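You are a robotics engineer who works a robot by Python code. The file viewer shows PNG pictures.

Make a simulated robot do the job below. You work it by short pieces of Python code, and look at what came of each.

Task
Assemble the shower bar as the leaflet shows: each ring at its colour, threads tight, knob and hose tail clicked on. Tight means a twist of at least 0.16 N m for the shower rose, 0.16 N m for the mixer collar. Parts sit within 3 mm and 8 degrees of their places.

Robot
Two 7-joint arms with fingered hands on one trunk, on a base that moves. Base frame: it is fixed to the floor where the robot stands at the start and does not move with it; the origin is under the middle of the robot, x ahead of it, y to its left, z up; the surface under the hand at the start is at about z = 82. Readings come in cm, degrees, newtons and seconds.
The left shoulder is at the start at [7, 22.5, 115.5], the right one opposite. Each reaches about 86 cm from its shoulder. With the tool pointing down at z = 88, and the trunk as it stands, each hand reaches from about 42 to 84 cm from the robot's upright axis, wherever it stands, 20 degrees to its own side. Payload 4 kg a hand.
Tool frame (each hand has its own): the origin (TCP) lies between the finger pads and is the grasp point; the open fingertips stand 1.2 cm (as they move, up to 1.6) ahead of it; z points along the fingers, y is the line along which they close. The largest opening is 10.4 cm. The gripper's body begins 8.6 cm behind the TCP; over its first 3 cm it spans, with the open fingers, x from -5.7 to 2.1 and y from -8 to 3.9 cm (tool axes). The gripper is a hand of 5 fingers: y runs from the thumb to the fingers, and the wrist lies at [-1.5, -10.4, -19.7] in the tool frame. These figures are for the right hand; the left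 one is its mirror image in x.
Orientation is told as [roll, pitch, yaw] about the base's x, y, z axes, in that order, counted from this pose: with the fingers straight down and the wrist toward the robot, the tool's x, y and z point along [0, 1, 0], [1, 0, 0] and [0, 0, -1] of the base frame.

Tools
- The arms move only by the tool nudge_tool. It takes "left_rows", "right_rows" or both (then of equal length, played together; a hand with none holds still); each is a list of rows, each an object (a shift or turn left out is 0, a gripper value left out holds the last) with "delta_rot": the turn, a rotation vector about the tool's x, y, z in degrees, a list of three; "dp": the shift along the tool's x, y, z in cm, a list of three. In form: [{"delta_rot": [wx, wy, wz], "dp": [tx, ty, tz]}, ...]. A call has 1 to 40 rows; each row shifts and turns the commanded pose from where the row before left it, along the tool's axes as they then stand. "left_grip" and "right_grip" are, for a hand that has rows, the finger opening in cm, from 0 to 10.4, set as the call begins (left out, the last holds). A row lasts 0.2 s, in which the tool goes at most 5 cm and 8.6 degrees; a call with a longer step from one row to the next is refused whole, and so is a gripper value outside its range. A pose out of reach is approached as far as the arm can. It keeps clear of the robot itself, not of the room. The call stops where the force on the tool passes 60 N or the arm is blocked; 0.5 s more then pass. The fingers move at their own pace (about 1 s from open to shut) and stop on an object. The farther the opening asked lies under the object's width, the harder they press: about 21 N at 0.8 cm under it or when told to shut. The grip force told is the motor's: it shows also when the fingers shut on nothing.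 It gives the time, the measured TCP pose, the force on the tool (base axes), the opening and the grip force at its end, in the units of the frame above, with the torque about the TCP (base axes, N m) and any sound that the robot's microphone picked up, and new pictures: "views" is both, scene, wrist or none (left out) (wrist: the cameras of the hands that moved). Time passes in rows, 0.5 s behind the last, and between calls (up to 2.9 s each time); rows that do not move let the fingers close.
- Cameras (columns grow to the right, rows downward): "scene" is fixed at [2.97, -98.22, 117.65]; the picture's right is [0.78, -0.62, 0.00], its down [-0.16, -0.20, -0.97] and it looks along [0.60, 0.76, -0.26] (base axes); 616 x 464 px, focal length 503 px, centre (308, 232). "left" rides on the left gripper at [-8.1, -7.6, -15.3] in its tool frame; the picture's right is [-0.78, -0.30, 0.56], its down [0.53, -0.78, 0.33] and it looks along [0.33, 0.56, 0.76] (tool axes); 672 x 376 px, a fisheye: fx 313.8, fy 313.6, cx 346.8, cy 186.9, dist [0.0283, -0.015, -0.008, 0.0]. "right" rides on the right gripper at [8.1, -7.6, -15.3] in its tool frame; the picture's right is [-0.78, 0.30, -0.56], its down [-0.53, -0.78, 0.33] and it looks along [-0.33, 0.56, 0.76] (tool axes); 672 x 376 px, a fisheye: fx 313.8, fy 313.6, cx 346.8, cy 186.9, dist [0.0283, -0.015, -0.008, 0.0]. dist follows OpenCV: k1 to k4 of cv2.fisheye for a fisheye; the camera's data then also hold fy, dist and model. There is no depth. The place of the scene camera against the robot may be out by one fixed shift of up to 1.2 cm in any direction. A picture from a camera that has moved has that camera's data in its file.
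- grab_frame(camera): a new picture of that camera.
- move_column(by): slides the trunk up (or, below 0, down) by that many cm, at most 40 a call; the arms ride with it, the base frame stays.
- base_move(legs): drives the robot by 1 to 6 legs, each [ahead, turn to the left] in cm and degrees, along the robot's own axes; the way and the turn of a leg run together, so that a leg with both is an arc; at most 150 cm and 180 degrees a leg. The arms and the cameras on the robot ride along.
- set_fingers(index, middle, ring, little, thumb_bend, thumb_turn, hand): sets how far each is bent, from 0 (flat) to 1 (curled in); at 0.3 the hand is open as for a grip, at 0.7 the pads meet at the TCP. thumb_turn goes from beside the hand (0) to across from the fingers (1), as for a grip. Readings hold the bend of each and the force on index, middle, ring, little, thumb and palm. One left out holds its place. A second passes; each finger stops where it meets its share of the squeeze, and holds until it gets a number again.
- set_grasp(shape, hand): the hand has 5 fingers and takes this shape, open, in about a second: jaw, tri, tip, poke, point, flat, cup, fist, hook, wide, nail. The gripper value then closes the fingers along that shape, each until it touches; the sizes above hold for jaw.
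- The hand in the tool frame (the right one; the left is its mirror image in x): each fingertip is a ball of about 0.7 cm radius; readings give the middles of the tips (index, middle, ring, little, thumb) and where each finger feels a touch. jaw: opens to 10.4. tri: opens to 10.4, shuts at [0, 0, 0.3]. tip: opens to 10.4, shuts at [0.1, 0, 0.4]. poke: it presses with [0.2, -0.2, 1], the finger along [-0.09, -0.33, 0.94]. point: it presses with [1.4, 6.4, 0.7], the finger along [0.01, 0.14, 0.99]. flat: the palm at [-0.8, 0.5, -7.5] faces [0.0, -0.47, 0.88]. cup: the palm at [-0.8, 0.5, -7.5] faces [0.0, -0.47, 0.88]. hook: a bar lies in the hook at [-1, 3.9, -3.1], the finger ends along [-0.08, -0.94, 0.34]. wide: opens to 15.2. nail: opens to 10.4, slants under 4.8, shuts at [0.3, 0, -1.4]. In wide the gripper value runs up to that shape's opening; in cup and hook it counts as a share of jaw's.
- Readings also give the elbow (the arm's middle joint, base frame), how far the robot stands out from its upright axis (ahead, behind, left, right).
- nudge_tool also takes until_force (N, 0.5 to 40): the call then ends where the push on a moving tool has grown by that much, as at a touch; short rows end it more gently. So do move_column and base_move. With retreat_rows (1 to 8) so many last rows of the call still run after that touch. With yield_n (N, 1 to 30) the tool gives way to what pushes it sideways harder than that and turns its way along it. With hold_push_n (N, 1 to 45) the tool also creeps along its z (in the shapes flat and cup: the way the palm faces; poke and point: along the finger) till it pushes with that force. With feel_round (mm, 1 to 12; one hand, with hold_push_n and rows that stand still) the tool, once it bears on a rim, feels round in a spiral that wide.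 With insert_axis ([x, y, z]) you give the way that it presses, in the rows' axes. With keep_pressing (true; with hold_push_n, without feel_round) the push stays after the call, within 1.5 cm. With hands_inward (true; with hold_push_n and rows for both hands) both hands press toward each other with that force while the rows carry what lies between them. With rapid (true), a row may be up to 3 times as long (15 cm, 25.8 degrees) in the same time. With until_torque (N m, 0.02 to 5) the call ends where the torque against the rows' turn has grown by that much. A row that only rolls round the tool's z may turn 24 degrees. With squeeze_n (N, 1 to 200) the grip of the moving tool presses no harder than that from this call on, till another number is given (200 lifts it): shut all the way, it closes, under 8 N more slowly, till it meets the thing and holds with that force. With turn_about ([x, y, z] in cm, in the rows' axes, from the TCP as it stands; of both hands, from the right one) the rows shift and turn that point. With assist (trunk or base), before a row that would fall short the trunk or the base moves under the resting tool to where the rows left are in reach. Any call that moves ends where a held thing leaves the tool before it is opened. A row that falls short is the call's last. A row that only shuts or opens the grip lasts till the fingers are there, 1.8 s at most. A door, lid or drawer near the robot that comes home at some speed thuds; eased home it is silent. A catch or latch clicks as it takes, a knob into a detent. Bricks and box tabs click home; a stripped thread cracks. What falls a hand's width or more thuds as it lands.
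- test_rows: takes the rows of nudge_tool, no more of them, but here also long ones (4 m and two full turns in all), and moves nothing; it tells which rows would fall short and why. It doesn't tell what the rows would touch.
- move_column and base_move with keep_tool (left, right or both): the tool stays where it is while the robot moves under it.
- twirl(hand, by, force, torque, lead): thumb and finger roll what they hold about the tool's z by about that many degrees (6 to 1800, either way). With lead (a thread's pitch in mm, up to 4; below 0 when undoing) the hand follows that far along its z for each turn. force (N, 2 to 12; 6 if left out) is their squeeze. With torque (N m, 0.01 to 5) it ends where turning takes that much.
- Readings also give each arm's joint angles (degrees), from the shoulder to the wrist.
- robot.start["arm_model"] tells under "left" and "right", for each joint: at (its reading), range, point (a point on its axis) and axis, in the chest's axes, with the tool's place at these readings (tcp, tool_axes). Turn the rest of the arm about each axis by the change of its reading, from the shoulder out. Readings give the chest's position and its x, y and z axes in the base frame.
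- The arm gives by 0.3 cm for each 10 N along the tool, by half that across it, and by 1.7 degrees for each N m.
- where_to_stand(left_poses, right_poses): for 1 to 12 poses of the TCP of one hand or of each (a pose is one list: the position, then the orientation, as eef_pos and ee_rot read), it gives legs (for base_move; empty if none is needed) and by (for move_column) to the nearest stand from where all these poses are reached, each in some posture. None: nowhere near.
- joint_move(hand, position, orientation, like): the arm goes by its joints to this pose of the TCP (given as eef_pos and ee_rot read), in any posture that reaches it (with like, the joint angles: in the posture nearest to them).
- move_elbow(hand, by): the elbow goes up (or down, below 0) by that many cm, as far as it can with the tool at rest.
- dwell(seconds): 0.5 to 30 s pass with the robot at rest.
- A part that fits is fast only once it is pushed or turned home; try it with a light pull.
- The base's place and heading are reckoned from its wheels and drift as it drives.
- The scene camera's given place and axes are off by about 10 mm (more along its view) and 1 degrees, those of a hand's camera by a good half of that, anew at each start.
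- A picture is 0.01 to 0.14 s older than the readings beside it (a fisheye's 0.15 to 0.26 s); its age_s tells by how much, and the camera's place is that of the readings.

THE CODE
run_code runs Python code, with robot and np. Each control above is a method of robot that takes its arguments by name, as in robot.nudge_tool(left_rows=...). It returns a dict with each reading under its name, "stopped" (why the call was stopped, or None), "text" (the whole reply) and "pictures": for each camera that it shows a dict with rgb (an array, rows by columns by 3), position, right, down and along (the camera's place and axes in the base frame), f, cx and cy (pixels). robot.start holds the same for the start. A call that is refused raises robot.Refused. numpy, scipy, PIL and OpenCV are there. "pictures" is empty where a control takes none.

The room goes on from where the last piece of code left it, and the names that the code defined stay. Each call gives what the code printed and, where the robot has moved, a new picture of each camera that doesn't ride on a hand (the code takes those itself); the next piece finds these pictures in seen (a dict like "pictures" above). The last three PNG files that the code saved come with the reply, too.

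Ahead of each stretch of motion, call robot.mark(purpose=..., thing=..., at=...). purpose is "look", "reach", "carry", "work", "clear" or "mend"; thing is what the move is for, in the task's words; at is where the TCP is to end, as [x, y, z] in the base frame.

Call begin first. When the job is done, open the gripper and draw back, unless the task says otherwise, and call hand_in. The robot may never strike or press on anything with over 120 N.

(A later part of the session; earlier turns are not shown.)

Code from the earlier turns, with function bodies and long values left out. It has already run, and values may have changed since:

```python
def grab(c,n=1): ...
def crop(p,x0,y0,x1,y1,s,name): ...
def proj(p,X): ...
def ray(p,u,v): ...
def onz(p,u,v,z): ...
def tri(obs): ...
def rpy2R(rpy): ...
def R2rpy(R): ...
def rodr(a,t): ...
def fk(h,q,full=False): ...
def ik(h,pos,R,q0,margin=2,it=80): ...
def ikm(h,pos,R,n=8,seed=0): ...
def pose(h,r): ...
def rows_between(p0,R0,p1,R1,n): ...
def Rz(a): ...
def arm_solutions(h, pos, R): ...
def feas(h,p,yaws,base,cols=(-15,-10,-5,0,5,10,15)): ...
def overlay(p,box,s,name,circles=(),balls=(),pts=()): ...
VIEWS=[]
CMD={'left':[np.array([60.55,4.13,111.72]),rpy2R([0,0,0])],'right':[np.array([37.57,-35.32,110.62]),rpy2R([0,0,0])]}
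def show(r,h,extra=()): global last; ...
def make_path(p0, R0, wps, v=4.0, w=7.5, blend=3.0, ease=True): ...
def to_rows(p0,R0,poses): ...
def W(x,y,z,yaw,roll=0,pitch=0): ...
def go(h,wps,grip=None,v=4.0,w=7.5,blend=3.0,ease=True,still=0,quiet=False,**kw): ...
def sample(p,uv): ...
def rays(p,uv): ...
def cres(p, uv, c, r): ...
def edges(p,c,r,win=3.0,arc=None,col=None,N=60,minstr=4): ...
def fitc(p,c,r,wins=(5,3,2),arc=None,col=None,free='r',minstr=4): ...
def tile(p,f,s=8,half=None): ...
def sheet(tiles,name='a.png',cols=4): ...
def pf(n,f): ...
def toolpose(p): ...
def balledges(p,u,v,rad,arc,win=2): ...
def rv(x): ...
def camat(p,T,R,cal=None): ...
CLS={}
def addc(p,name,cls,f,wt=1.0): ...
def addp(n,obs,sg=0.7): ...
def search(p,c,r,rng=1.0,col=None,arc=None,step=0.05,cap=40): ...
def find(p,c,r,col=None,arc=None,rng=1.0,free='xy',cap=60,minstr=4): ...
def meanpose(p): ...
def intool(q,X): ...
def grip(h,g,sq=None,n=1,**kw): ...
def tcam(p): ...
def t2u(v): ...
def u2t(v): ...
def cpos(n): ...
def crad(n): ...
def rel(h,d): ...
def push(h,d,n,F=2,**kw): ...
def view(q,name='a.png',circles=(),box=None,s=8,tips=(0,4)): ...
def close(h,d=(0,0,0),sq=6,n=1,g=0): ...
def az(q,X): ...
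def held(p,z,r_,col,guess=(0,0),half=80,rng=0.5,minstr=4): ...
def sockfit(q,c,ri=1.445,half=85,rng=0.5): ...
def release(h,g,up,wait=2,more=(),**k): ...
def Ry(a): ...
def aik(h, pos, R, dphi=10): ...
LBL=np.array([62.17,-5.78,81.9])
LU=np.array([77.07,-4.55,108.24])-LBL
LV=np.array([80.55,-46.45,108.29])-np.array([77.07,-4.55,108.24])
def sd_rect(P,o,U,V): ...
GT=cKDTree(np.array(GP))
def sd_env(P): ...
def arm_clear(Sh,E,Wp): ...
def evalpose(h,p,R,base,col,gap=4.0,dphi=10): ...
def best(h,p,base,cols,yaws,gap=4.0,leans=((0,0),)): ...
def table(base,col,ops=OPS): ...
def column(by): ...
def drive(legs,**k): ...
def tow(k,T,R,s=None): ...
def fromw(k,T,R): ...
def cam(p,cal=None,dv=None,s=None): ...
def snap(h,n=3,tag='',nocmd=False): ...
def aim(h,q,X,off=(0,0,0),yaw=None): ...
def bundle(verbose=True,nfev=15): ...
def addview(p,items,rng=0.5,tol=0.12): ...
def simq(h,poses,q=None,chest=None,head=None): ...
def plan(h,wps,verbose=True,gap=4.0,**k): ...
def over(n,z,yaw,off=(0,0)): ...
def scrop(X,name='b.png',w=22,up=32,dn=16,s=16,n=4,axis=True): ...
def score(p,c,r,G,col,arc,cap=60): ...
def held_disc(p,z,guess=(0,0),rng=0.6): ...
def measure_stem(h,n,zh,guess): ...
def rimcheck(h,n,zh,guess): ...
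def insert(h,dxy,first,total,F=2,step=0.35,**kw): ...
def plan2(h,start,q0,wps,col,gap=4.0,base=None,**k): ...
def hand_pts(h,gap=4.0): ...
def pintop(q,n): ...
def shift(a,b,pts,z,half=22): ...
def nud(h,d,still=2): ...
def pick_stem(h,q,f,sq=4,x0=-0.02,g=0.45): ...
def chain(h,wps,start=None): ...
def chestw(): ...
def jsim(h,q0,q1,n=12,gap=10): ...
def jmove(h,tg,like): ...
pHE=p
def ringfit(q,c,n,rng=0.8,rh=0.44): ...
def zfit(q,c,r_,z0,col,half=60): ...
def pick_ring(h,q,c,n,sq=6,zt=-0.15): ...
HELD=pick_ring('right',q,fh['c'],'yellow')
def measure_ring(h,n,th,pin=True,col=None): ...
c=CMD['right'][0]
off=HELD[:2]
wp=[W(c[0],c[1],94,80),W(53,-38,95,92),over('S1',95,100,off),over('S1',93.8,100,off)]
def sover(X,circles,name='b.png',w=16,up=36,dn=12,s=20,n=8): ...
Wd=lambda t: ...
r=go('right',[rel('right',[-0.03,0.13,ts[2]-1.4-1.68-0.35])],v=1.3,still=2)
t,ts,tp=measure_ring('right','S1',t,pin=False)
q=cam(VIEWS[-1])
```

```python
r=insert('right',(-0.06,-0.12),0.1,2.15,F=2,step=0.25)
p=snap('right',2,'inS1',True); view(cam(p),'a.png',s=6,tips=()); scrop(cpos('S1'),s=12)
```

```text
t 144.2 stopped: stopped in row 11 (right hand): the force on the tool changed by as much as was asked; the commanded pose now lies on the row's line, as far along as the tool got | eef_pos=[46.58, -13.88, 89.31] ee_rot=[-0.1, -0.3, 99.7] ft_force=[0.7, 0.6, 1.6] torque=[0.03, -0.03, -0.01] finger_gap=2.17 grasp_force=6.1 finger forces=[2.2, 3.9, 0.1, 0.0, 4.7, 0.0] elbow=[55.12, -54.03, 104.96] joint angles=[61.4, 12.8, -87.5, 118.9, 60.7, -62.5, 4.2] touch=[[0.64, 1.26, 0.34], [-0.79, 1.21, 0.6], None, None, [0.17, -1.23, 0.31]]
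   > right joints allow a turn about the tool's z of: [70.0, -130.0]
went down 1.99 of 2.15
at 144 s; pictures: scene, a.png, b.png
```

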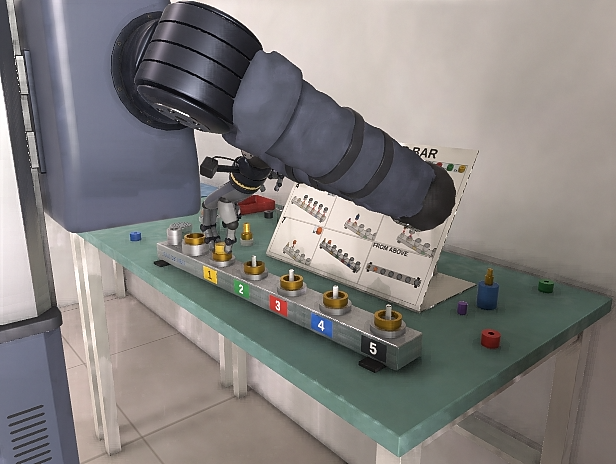

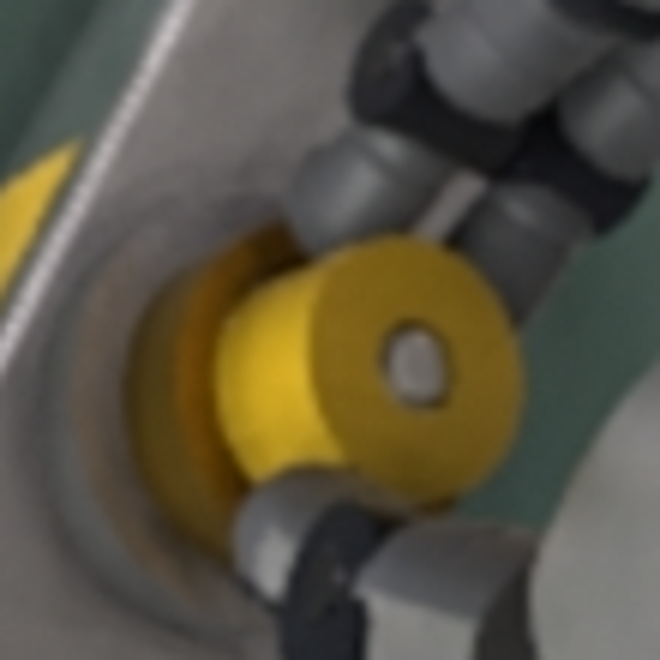

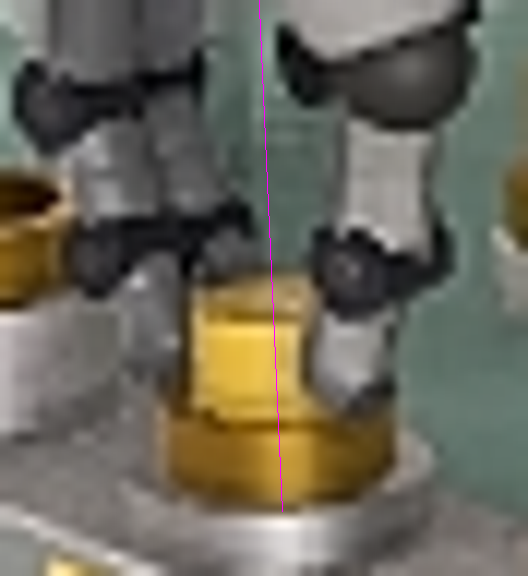

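```python
def ringcheck(h,n):
    p=snap(h,3,'above'+n); q=cam(p); a=az(q,cpos(n))
    fo=find(q,cpos(n),1.925,[0.5,0.35,-0.75],arc=(a+50,a+130,a-130,a-50),rng=0.3,minstr=1.5)
    c=fo['c']; overlay(q,(*(proj(q,c).astype(int)-42),*(proj(q,c).astype(int)+42)),8,'a.png',circles=[(c+[0,0,0.8],1.34),(c+[0,0,1.4],0.39),(c,1.925)])
    sover(cpos(n),[(cpos(n)+[0,0,0.8],1.34),(cpos(n),1.925)],up=18,dn=12,s=16,n=4)
robot.mark(purpose='clear',thing='yellow ring',at=(CMD['right'][0]+[0,0,5]).tolist())
r=release('right',4.2,5.0,wait=3)
ringcheck('right','S1')
```

```text
t 146.6 stopped: None | eef_pos=[46.67, -13.76, 94.37] ee_rot=[-0.1, -0.3, 99.7] ft_force=[-0.3, 1.2, 1.2] torque=[0.01, 0.0, -0.04] finger_gap=4.26 grasp_force=0.1 finger forces=[0.0, 0.0, 0.1, 0.0, 0.0, 0.0] elbow=[56.46, -53.58, 107.41] joint angles=[66.1, 11.3, -82.6, 121.4, 66.3, -67.0, 7.2]
   > right joints allow a turn about the tool's z of: [70.0, -130.0]
at 147 s; pictures: scene, a.png, b.png
```

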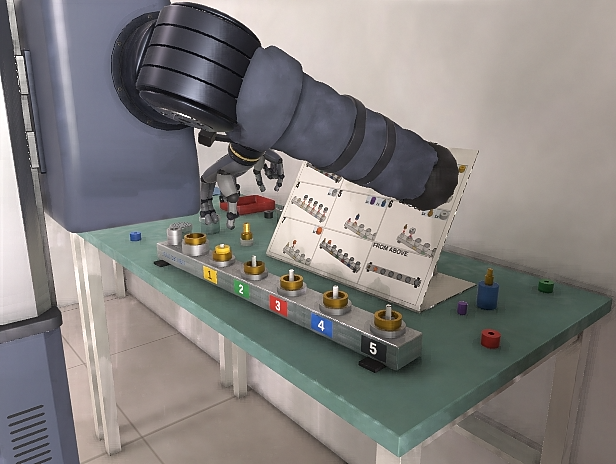

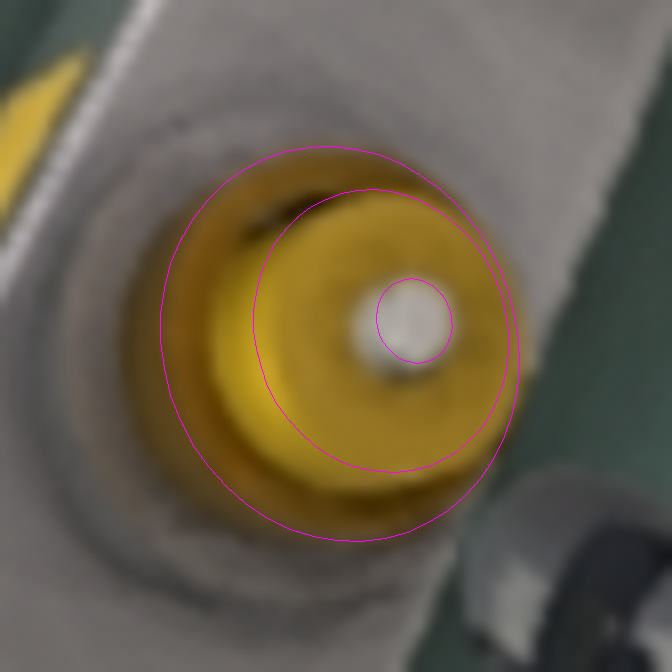

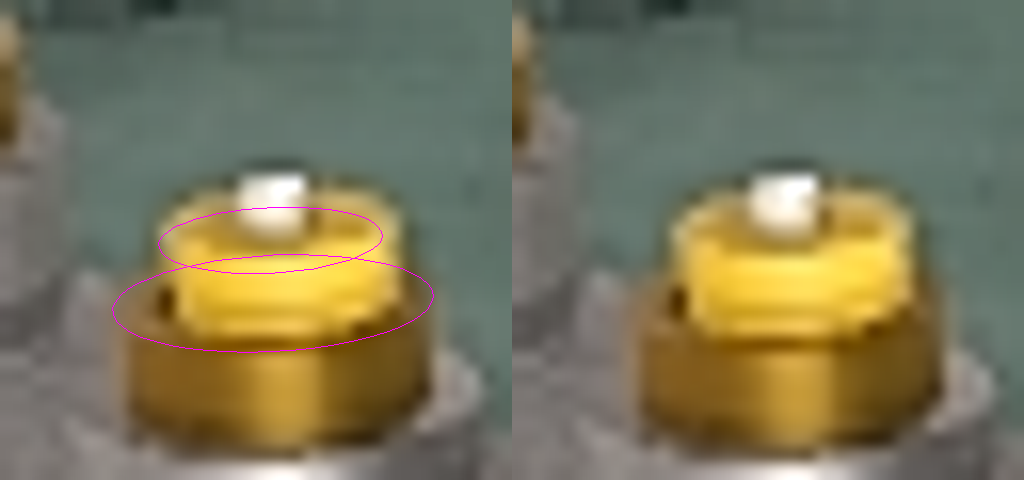

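```python
S=grab('scene',6); sc=cam(S); ims=[]
for h,box,gap in [('left',(235,140,305,205),2.4),('right',(185,150,265,235),4.2)]:
    T,R=CMD[h]; hp,hr=hand_pts(h,gap); im=overlay(sc,box,10,None,balls=[(T+R@a,b) for a,b in zip(hp[3:],hr[3:])]); ims.append(im)
ims[0].save('a.png'); ims[1].save('b.png')
qy=cam([v for v in VIEWS if v['tag']=='hoverY'][0]); hp,hr=hand_pts('right',4.2)
overlay(qy,(300,110,520,330),4,'c.png',balls=[(qy['T']+qy['R']@a,b) for a,b in zip(hp[9:13],hr[9:13])],pts=[qy['T']+qy['R']@np.array([0.85,y,z]) for y,z in [(4,-1.5),(5,-4),(3,-8)]])
qe=cam(pHE); print([onz(qe,u,v,81.9) for u,v in [(250,5),(300,80),(362,172)]])
```

```text
[array([ 97.61, -31.65,  81.9 ]), array([ 97.83, -43.17,  81.9 ]), array([ 98.34, -54.74,  81.9 ])]
at 147 s; pictures: a.png, b.png, c.png
```

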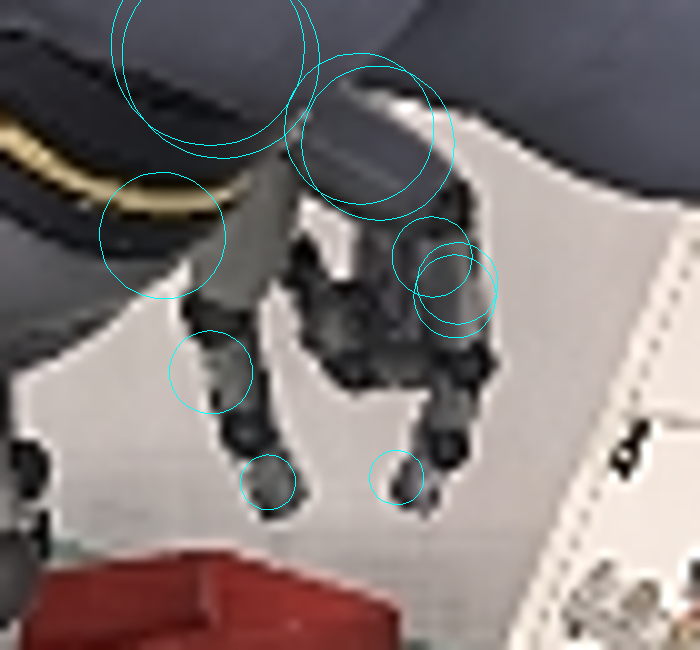

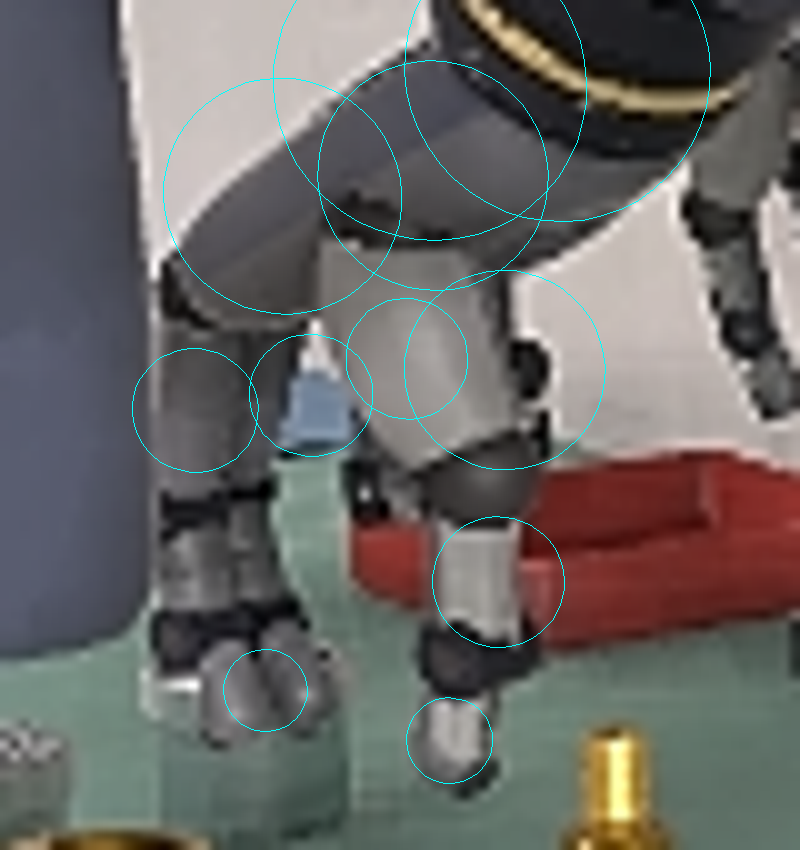

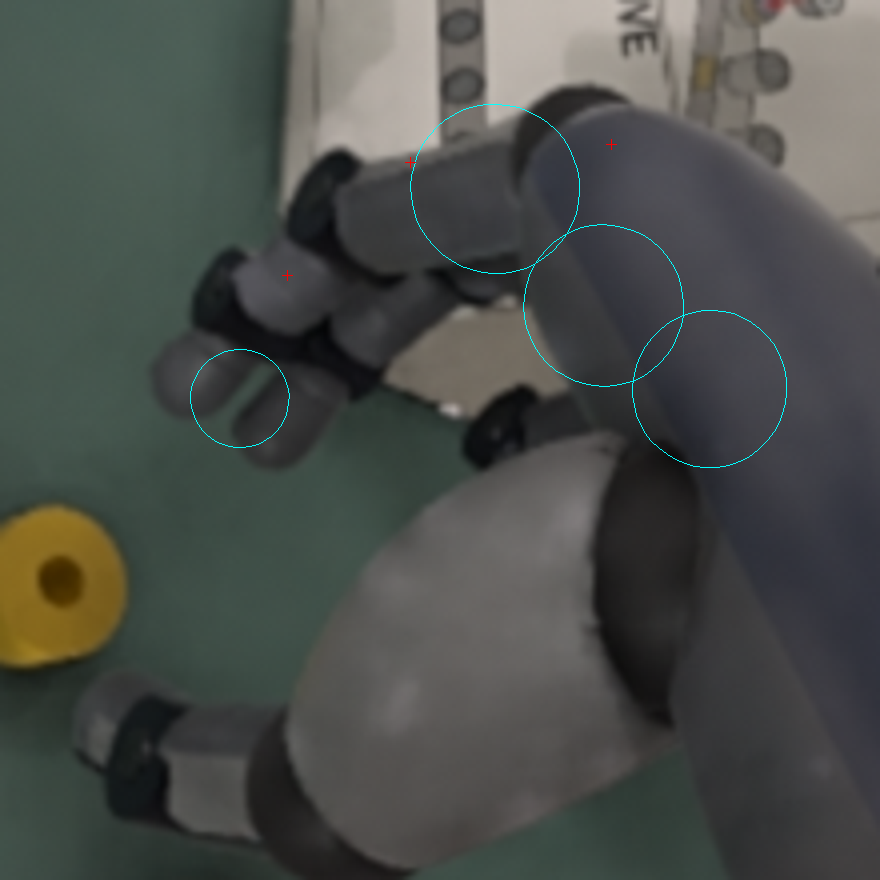

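```python
def hand_pts(h,gap=4.0):
    s=1 if h=='left' else -1; g=gap/2
    pts=[(1.5,-10.45,-19.7,3.8),(1.5,-8.5,-17,3.8),(1.5,-6.5,-14.3,3.3),(0,-3,-12,2.4),(3.3,-3,-12,2.4),(-0.3,2.0,-8.2,1.8),(4.0,1.8,-8.4,1.8),(-8.8,-8.7,-17,2.0),(-5,-8.3,-16.5,1.5),
         (-0.85,2.9+0.68*g,-2.8,0.9),(0.85,2.9+0.68*g,-2.8,0.9),(4.5,2.6,-4.5,1.0),(2.7,2.9,-3.5,1.0),(0,g+0.7,0.3,0.8),(0,-g-0.7,0.3,0.8),(0,-g-1.9,-3,1.1),(0,-4.5,-7,1.6)]
    P=np.array(pts); P[:,0]*=s; return P[:,:3],P[:,3]
def sd_env(P): return np.stack([sd_rect(P,LBL+[0.3,0,0],LU,LV)-0.4, GT.query(P)[0]-0.3, (96.25-0.039*P[...,1])-P[...,0]])
cg=cpos('green')
robot.mark(purpose='reach',thing='green ring',at=[cg[0],cg[1],83.5])
wp=[W(54,-40,95,88),W(65,-59,95,50),W(82,-65,93,5),W(cg[0]-0.7,-63,88.5,-10),W(cg[0]-0.3,cg[1],87.5,-10)]
_=plan('right',wp,gap=3.6); _=plan('right',wp+[W(cg[0]-0.2,cg[1],83.5,-10)],gap=3.6)
```

```text
rows 24 err 0.01 arm clear 4.3@23 hand 0.7@23 pt9 margin j4 10 end q [ 69.  34. -73.  60.  48. -56.  43.] elbow [ 53. -66. 111.] | every row is in reach
rows 25 err 0.01 arm clear 4.5@23 hand 0.6@24 pt9 margin j4 10 end q [ 66.  32. -74.  56.  47. -51.  43.] elbow [ 53. -65. 109.] | every row is in reach
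at 147 s; pictures: scene
```

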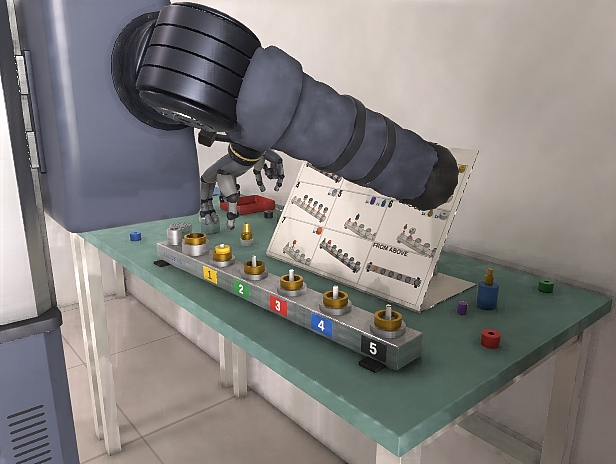

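```python
wp=[W(54,-40,95,88),W(65,-59,95,50),W(82,-65,93,5),W(cg[0]-1.8,-63,88.5,-10),W(cg[0]-0.8,cg[1],87.3,-10)]
r=go('right',wp,grip=3.6,still=2,v=3.5); print(r['right_fingertips'],r['stands out'])
p=snap('right',4,'hoverG'); q=cam(p)
fh,fo=ringfit(q,cg,'green'); pf('hole',fh); pf('outer',fo); print(intool(q,fh['c']))
overlay(q,(0,0,672,376),2,'a.png',circles=[(fh['c'],0.455),(fo['c'],1.34),(cpos('cart'),1.73)],balls=[(q['T']+q['R']@np.array(q['tips'][i]),0.7) for i in (0,1,4)])
```

```text
t 152.5 stopped: None | eef_pos=[92.52, -55.06, 86.98] ee_rot=[-0.1, -0.1, -10.2] ft_force=[0.4, 0.0, 0.4] torque=[0.02, -0.05, 0.01] finger_gap=3.68 grasp_force=0.0 finger forces=[0.0, 0.0, 0.0, 0.0, 0.0, 0.0] elbow=[53.16, -66.04, 109.93] joint angles=[67.6, 34.5, -72.4, 61.0, 47.0, -55.9, 43.5]
   > right joints allow a turn about the tool's z of: [70.0, -60.0]
[[0.86, 2.5, 0.41], [-0.9, 2.5, 0.39], [-2.5, -0.72, -5.47], [-3.66, -0.73, -6.22], [-0.01, -2.57, 0.2]] [78.8, 27.0, 62.0, 46.9]
hole [ 92.68 -55.5   83.65] r 0.450 60/60 rms 0.14
outer [ 92.68 -55.49  83.65] r 1.340 31/33 rms 0.20
[0.08 0.49 3.56]
at 153 s; pictures: scene, a.png
```

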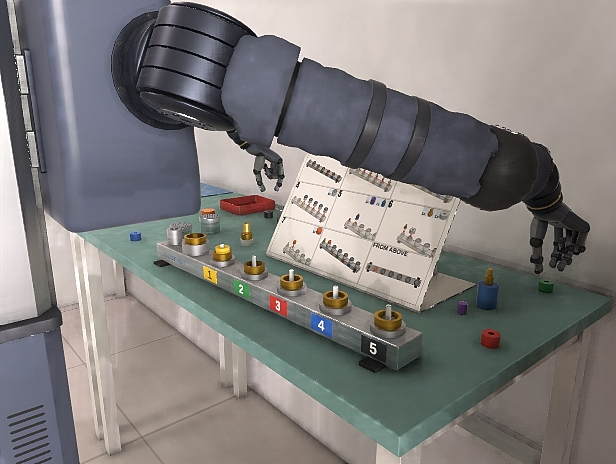

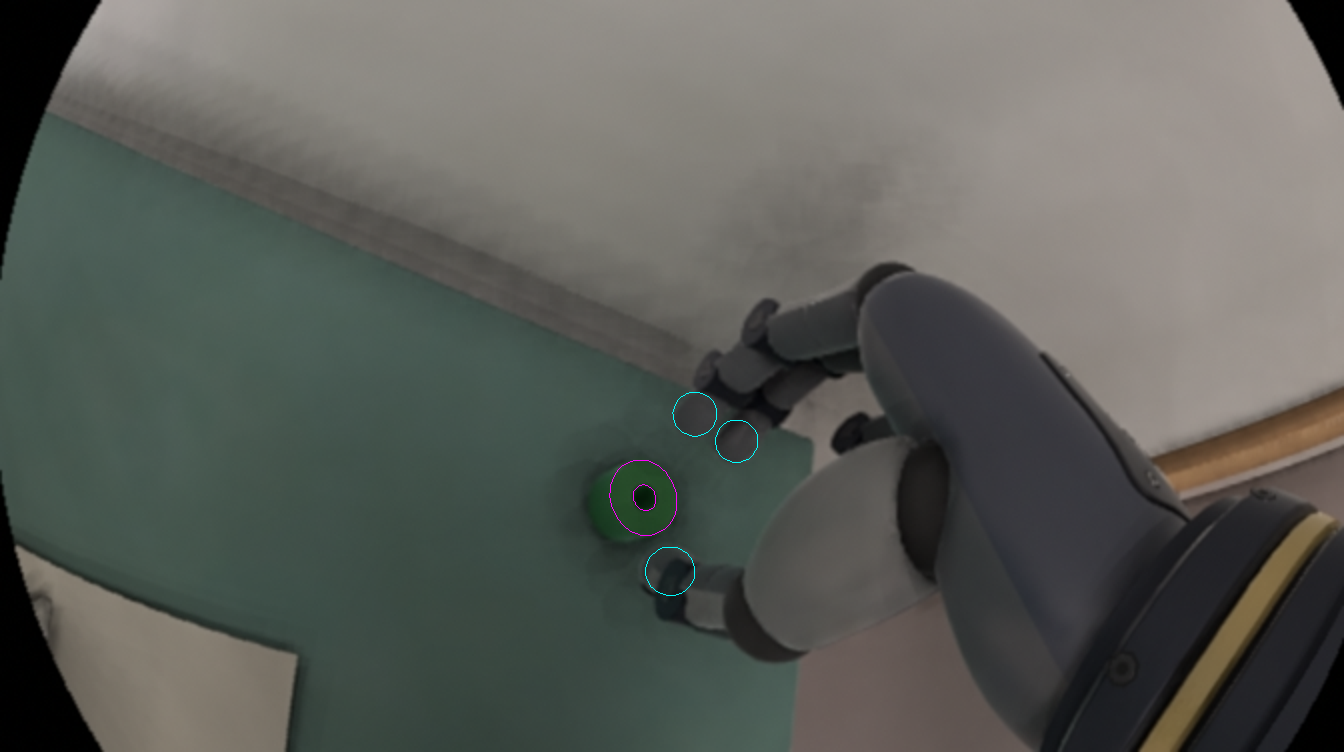

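```python
def pick_ring(h,q,c,n,sq=6,zt=-0.15,y0=0.03,**kw):
    tp,R=aim(h,q,[c[0],c[1],CLS['ring'][0]+zt],(0,y0,0))
    r=go(h,[(tp+[0,0,2],R),(tp,R)],v=2,blend=1,still=2,**kw)
    if r['stopped']: raise RuntimeError('stopped')
    p=snap(h,3,'pre'); q=cam(p); fh,fo=ringfit(q,c,n,0.5); t=intool(q,fh['c']); print('ring',t,intool(q,fo['c']),fh['n'],fh['r'])
    if fh['n']<30 or np.abs(t[:2]).max()>0.4 or abs(fh['r']-0.45)>0.07:
        view(q,circles=[(fh['c'],0.455),(fo['c'],1.34)],tips=(0,1,4)); raise RuntimeError('not centred')
    r=robot.nudge_tool(**{h+'_rows':[{'dp':[0,0,0]}],h+'_grip':1.9},squeeze_n=sq); show(r,h,['fingertips','touch'])
    p=snap(h,3,'grip'); u=tcam(p); fh=find(u,t2u([0,0,t[2]]),0.455,[-1,-1,-1],rng=0.5,minstr=1.5); th=u2t(fh['c']); print('held',th,fh['n'])
    q=cam(p); view(q,circles=[(q['T']+q['R']@th,0.455),(q['T']+q['R']@th,1.34),(q['T']+q['R']@(th+[0,0,1.78]),1.34)],s=6,tips=(0,1,4)); return th
HELD=pick_ring('right',q,fh['c'],'green',y0=0.1,zt=-0.1,until_force=4)
```

```text
t 154.5 stopped: None | eef_pos=[92.58, -54.99, 83.7] ee_rot=[-0.1, -0.1, -10.2] ft_force=[-0.1, -0.1, 0.1] torque=[0.01, 0.0, -0.03] finger_gap=3.68 grasp_force=0.0 finger forces=[0.0, 0.0, 0.1, 0.1, 0.0, 0.0] elbow=[52.99, -65.05, 108.91] joint angles=[64.9, 32.1, -72.5, 56.6, 45.4, -51.9, 43.5]
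   > right joints allow a turn about the tool's z of: [60.0, -50.0]
ring [-0.19  0.33 -0.01] [-0.18  0.35 -0.01] 60 0.44998094917549325
t 156.0 stopped: None | eef_pos=[92.58, -55.0, 83.71] ee_rot=[-0.1, -0.1, -10.2] ft_force=[0.3, -0.2, 0.4] torque=[0.0, -0.02, 0.0] finger_gap=2.46 grasp_force=4.3 finger forces=[0.7, 1.5, 0.0, 0.0, 2.4, 0.1] elbow=[52.99, -65.05, 108.91] joint angles=[64.9, 32.2, -72.5, 56.7, 45.4, -51.9, 43.5] fingertips=[[0.9, 1.72, 0.32], [-0.92, 1.5, 0.39], [-2.56, -0.8, -5.98], [-3.58, -0.86, -6.6], [0.0, -2.01, 0.24]] touch=[[0.45, 1.28, 0.3], [-0.57, 1.12, 0.23], None, None, [-0.06, -1.27, 0.18]]
   > right joints allow a turn about the tool's z of: [60.0, -50.0]
held [-0.13 -0.01 -0.01] 50
at 156 s; pictures: scene, a.png
```

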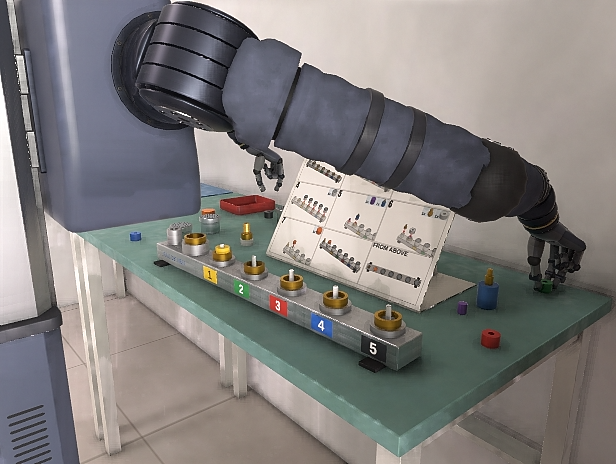

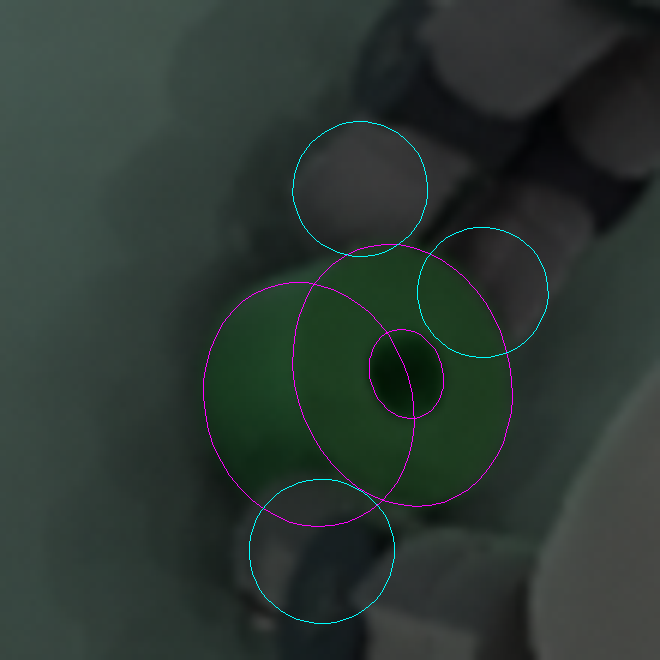

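```python
r=robot.dwell(seconds=0.6); show(r,'right',['fingertips','touch'])
p=snap('right',3,'grip'); u=tcam(p); fh=find(u,t2u(HELD),0.455,[-1,-1,-1],rng=0.5,minstr=1.5); HELD=u2t(fh['c']); print(HELD,fh['n'])
q=cam(p); view(q,'c.png',circles=[(Wd(HELD),0.455),(Wd(HELD),1.34),(Wd(HELD+[0,0,1.78]),1.34)],s=6,tips=(0,1,4))
ff=r['right_finger forces']; assert min(ff[0],ff[1])>1.2 and ff[4]>3
robot.mark(purpose='carry',thing='green ring',at=[47.7,-24.2,89.3])
c=CMD['right'][0]; off=HELD[:2]
wp=[W(c[0]-0.5,c[1],87.5,-10),W(90.5,-63,89,-8),W(80,-64,94,15),W(63,-56,95,55),W(53,-38,95,92),over('S2',94.5,100,off),over('S2',91.5,100,off)]
_=plan('right',wp,gap=2.2,blend=2)
r=go('right',wp,still=2,blend=2); print(r['right_fingertips'],r.get('right_touch'))
t,ts,tp=measure_ring('right','S2',HELD,pin=False)
q=cam(VIEWS[-1]); sc=sover(cpos('S2'),[(Wd(t),1.34),(Wd(t+[0,0,1.78]),1.34),(Wd(ts),1.92),(Wd(ts),1.445),(Wd(ts+[0,0,-1.45]),0.39)],up=26,s=16)
```

```text
t 156.6 stopped: None | eef_pos=[92.58, -55.0, 83.71] ee_rot=[-0.1, -0.1, -10.2] ft_force=[-0.1, -0.6, -0.8] torque=[0.0, 0.01, 0.01] finger_gap=2.29 grasp_force=5.5 finger forces=[1.5, 2.1, 0.1, 0.1, 3.6, 0.1] elbow=[52.99, -65.05, 108.91] joint angles=[64.9, 32.1, -72.5, 56.7, 45.4, -51.9, 43.5] fingertips=[[0.9, 1.72, 0.32], [-0.92, 1.5, 0.39], [-2.52, -0.64, -6.37], [-3.58, -0.62, -6.92], [0.12, -1.9, 0.19]] touch=[[0.49, 1.23, 0.26], [-0.57, 1.3, 0.36], None, None, [0.05, -1.3, 0.23]]
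[-0.08  0.01 -0.01] 55
rows 22 err 0.00 arm clear 4.3@0 hand 1.6@0 pt9 margin j4 9 end q [ 60.  31. -81. 131.  69. -64.  -5.] elbow [ 52. -65. 106.] | every row is in reach
t 161.7 stopped: None | eef_pos=[47.82, -23.71, 91.43] ee_rot=[0.2, -0.3, 99.9] ft_force=[0.2, 0.5, 0.1] torque=[0.02, 0.01, -0.01] finger_gap=2.04 grasp_force=2.9 finger forces=[1.0, 1.9, 0.0, 0.0, 2.5, 0.1] elbow=[52.05, -64.57, 106.8] joint angles=[60.9, 31.9, -82.0, 130.9, 69.1, -62.6, -4.8]
   > right joints allow a turn about the tool's z of: [80.0, -200.0]
[[0.78, 1.58, 0.42], [-0.71, 1.62, 0.41], [-2.51, -0.78, -5.99], [-3.7, -0.87, -6.57], [0.15, -1.93, 0.3]] [[0.51, 1.3, 0.42], [-0.55, 1.12, 0.39], None, None, [0.12, -1.36, 0.35]]
hole [-0.04 -0.06 -0.01] bottom [-0.03 -0.06  1.77] 17 socket [-0.18  0.21  3.55] 23 map [-0.08  0.    3.55]
=> move [-0.14  0.27]
at 162 s; pictures: scene, c.png, a.png, b.png
```

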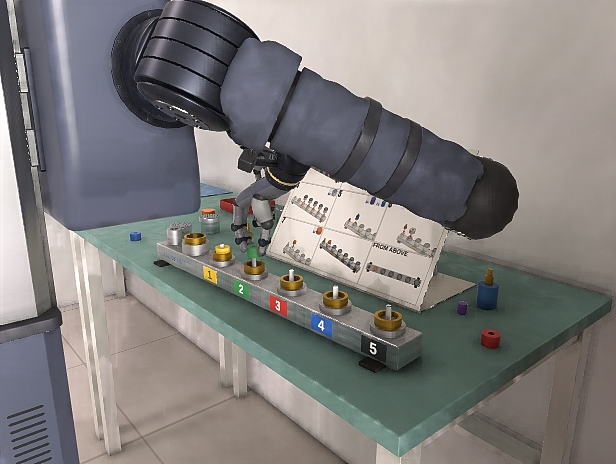

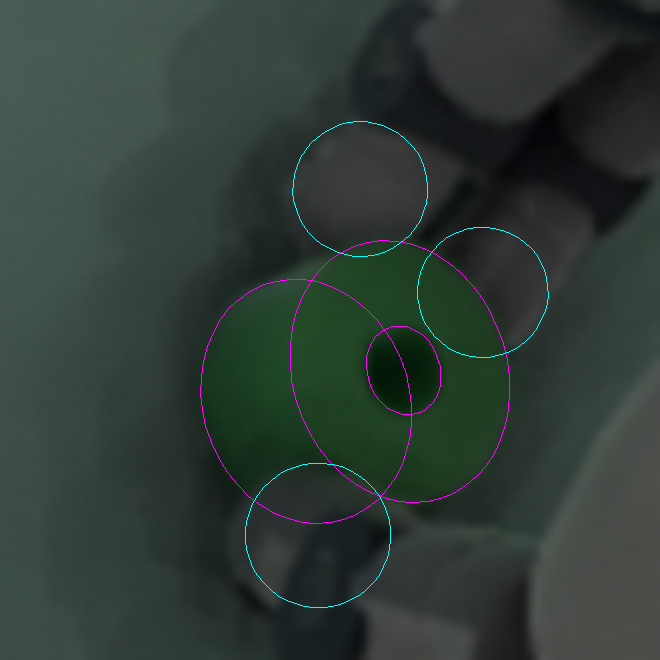

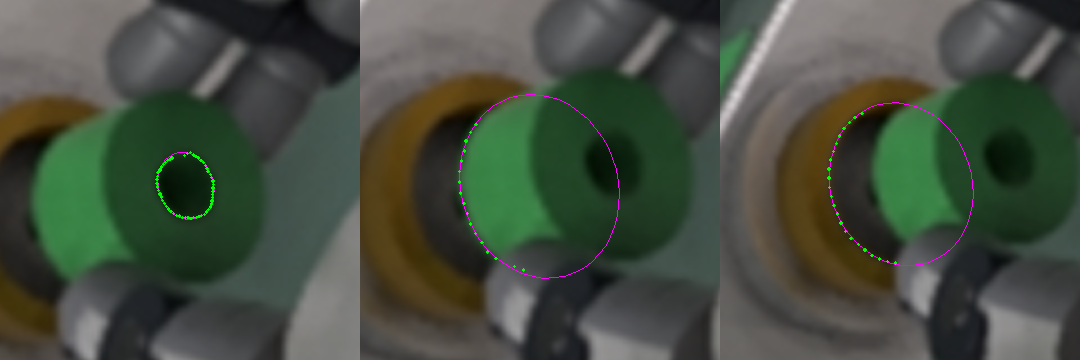

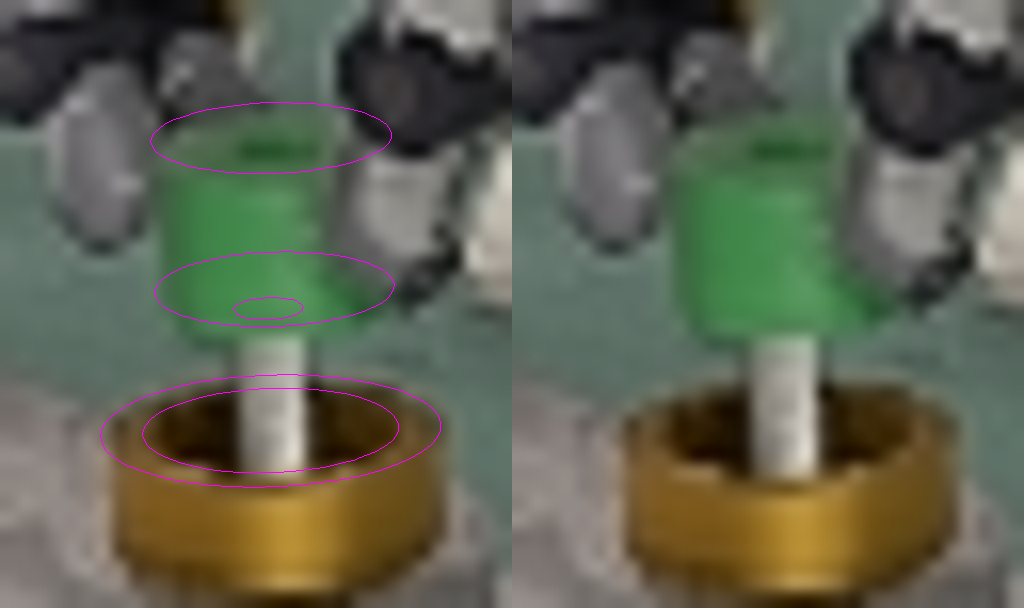

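```python
r=insert('right',(-0.08,0.18),0.0,2.1,F=2,step=0.25)
p=snap('right',2,'inS2',True); view(cam(p),'a.png',s=6,tips=()); scrop(cpos('S2'),s=12)
```

```text
t 164.7 stopped: stopped in row 11 (right hand): the force on the tool changed by as much as was asked; the commanded pose now lies on the row's line, as far along as the tool got | eef_pos=[47.65, -23.54, 89.71] ee_rot=[0.1, -0.3, 99.9] ft_force=[-0.7, 0.0, 1.0] torque=[0.03, -0.02, 0.0] finger_gap=2.03 grasp_force=4.0 finger forces=[1.1, 2.4, 0.1, 0.0, 3.1, 0.0] elbow=[51.79, -64.61, 105.55] joint angles=[58.9, 31.6, -83.5, 129.5, 66.6, -61.3, -5.9] touch=[[0.49, 1.1, 0.47], [-0.49, 1.15, 0.46], None, None, [0.13, -1.24, 0.32]]
   > right joints allow a turn about the tool's z of: [80.0, -200.0]
went down 1.72 of 2.1
at 165 s; pictures: scene, a.png, b.png
```

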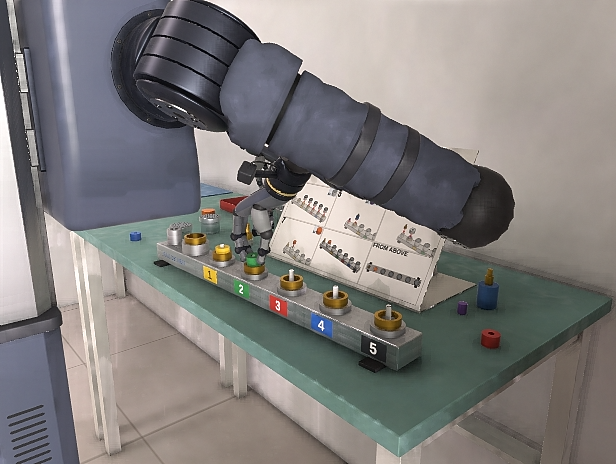

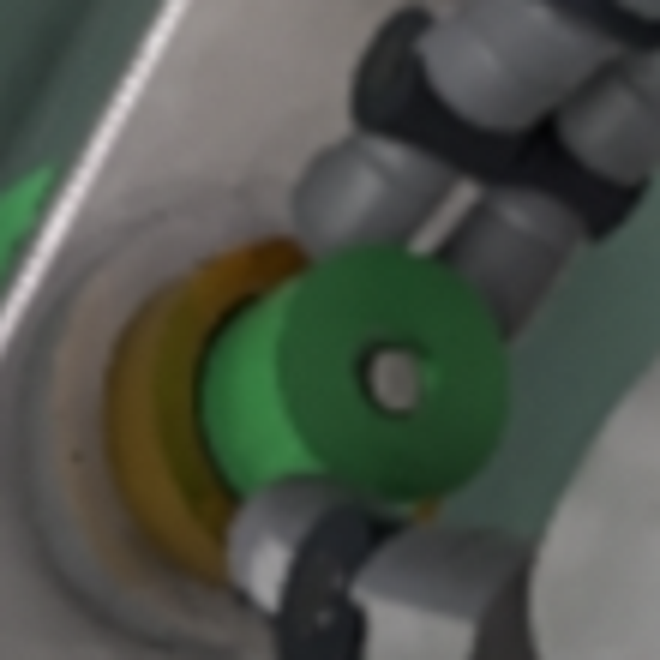

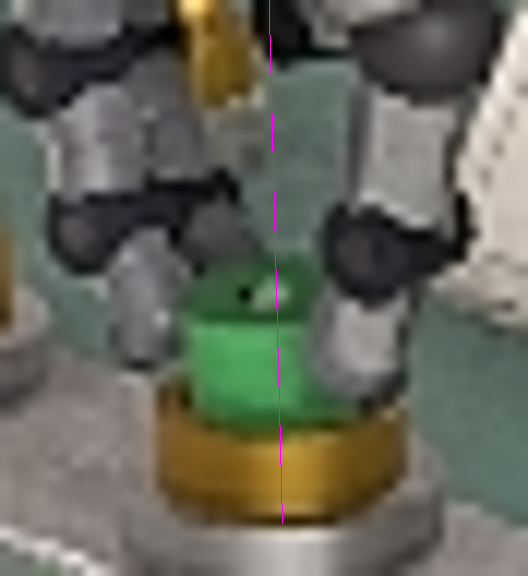

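```python
def ringcheck(h,n):
    p=snap(h,3,'above'+n); q=cam(p); c=cpos(n)
    overlay(q,(*(proj(q,c).astype(int)-42),*(proj(q,c).astype(int)+42)),6,'a.png')
    sover(cpos(n),[(cpos(n)+[0,0,0.95],1.34),(cpos(n),1.925)],up=18,dn=12,s=14,n=4)
robot.mark(purpose='clear',thing='green ring',at=(CMD['right'][0]+[0,0,4.5]).tolist())
r=release('right',4.0,4.5,wait=3)
ringcheck('right','S2')
```

```text
t 167.0 stopped: None | eef_pos=[47.83, -23.46, 94.24] ee_rot=[0.1, -0.3, 99.9] ft_force=[0.8, -0.5, -0.6] torque=[-0.01, 0.01, -0.02] finger_gap=4.01 grasp_force=0.0 finger forces=[0.0, 0.1, 0.0, 0.0, 0.0, 0.1] elbow=[53.14, -63.8, 108.05] joint angles=[63.7, 30.5, -79.3, 131.9, 72.5, -65.2, -2.5]
   > right joints allow a turn about the tool's z of: [80.0, -200.0]
at 167 s; pictures: scene, a.png, b.png
```

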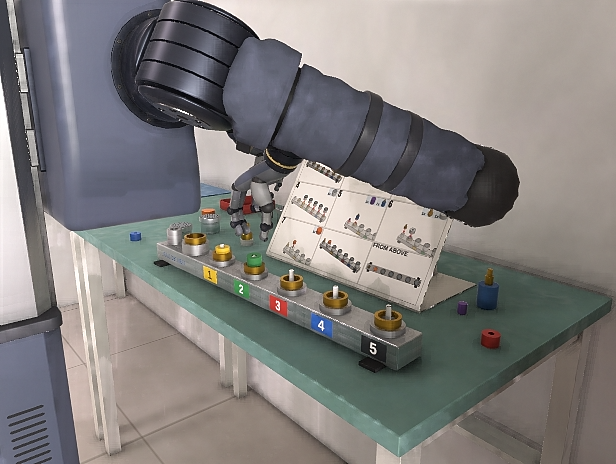

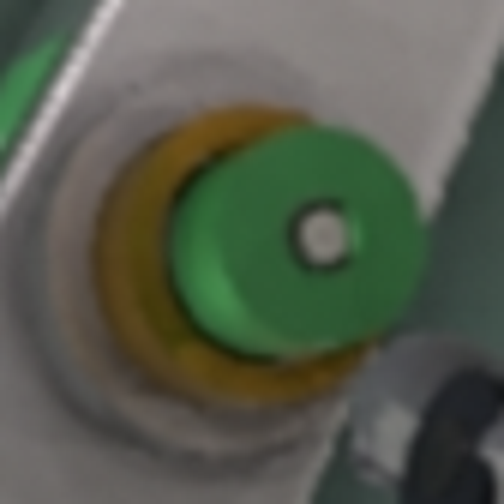

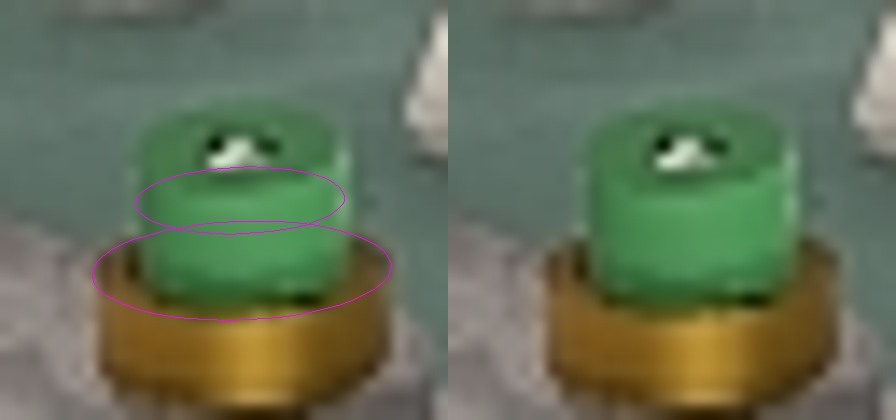

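```python
q=cam(VIEWS[-1]); c=cpos('S2'); a=az(q,c)
fi=fitc(q,c,1.445,wins=(2.5,1.5),arc=(a-65,a+65),col=[-1,-0.6,0.3],free='xy',minstr=2); pf('inner',fi)
fo=fitc(q,fi['c'],1.925,wins=(2,1.5),arc=(a+55,a+120,a-120,a-55),col=[0.5,0.2,-0.8],free='xy',minstr=1.5); pf('outer',fo)
fh=find(q,c+[0,0,1.68],0.455,[0,-1,0],rng=0.4); pf('hole',fh)
ftop=fitc(q,fh['c'],1.34,wins=(2,1.5),arc=(a+90,a+270),col=[-1,0.5,-0.5],free='xy',minstr=1.5); pf('top',ftop)
fb=fitc(q,fi['c']-[0,0,0.1],1.34,wins=(2.5,1.5),arc=(a-75,a+75),col=[0,1,0.2],free='xy',minstr=2); pf('bottom',fb)
overlay(q,(*(proj(q,c).astype(int)-42),*(proj(q,c).astype(int)+42)),12,'a.png',circles=[(fi['c'],1.445),(fo['c'],1.925),(ftop['c'],1.34),(fb['c'],1.34)])
crop(q,*(proj(q,c).astype(int)-42),*(proj(q,c).astype(int)+42),12,'c.png')
sover(c,[(ftop['c']-fo['c']+c,1.34),(c,1.925)],up=18,dn=10,s=22,n=10)
```

```text
inner [ 47.73 -24.12  87.94] r 1.445 21/21 rms 0.12
outer [ 47.73 -24.08  87.94] r 1.925 20/20 rms 0.25
hole [ 47.67 -24.19  89.62] r 0.455 40/45 rms 0.26
top [ 47.69 -24.07  89.62] r 1.340 26/26 rms 0.33
bottom [ 47.83 -24.    87.84] r 1.340 25/25 rms 0.33
at 167 s; pictures: a.png, c.png, b.png
```

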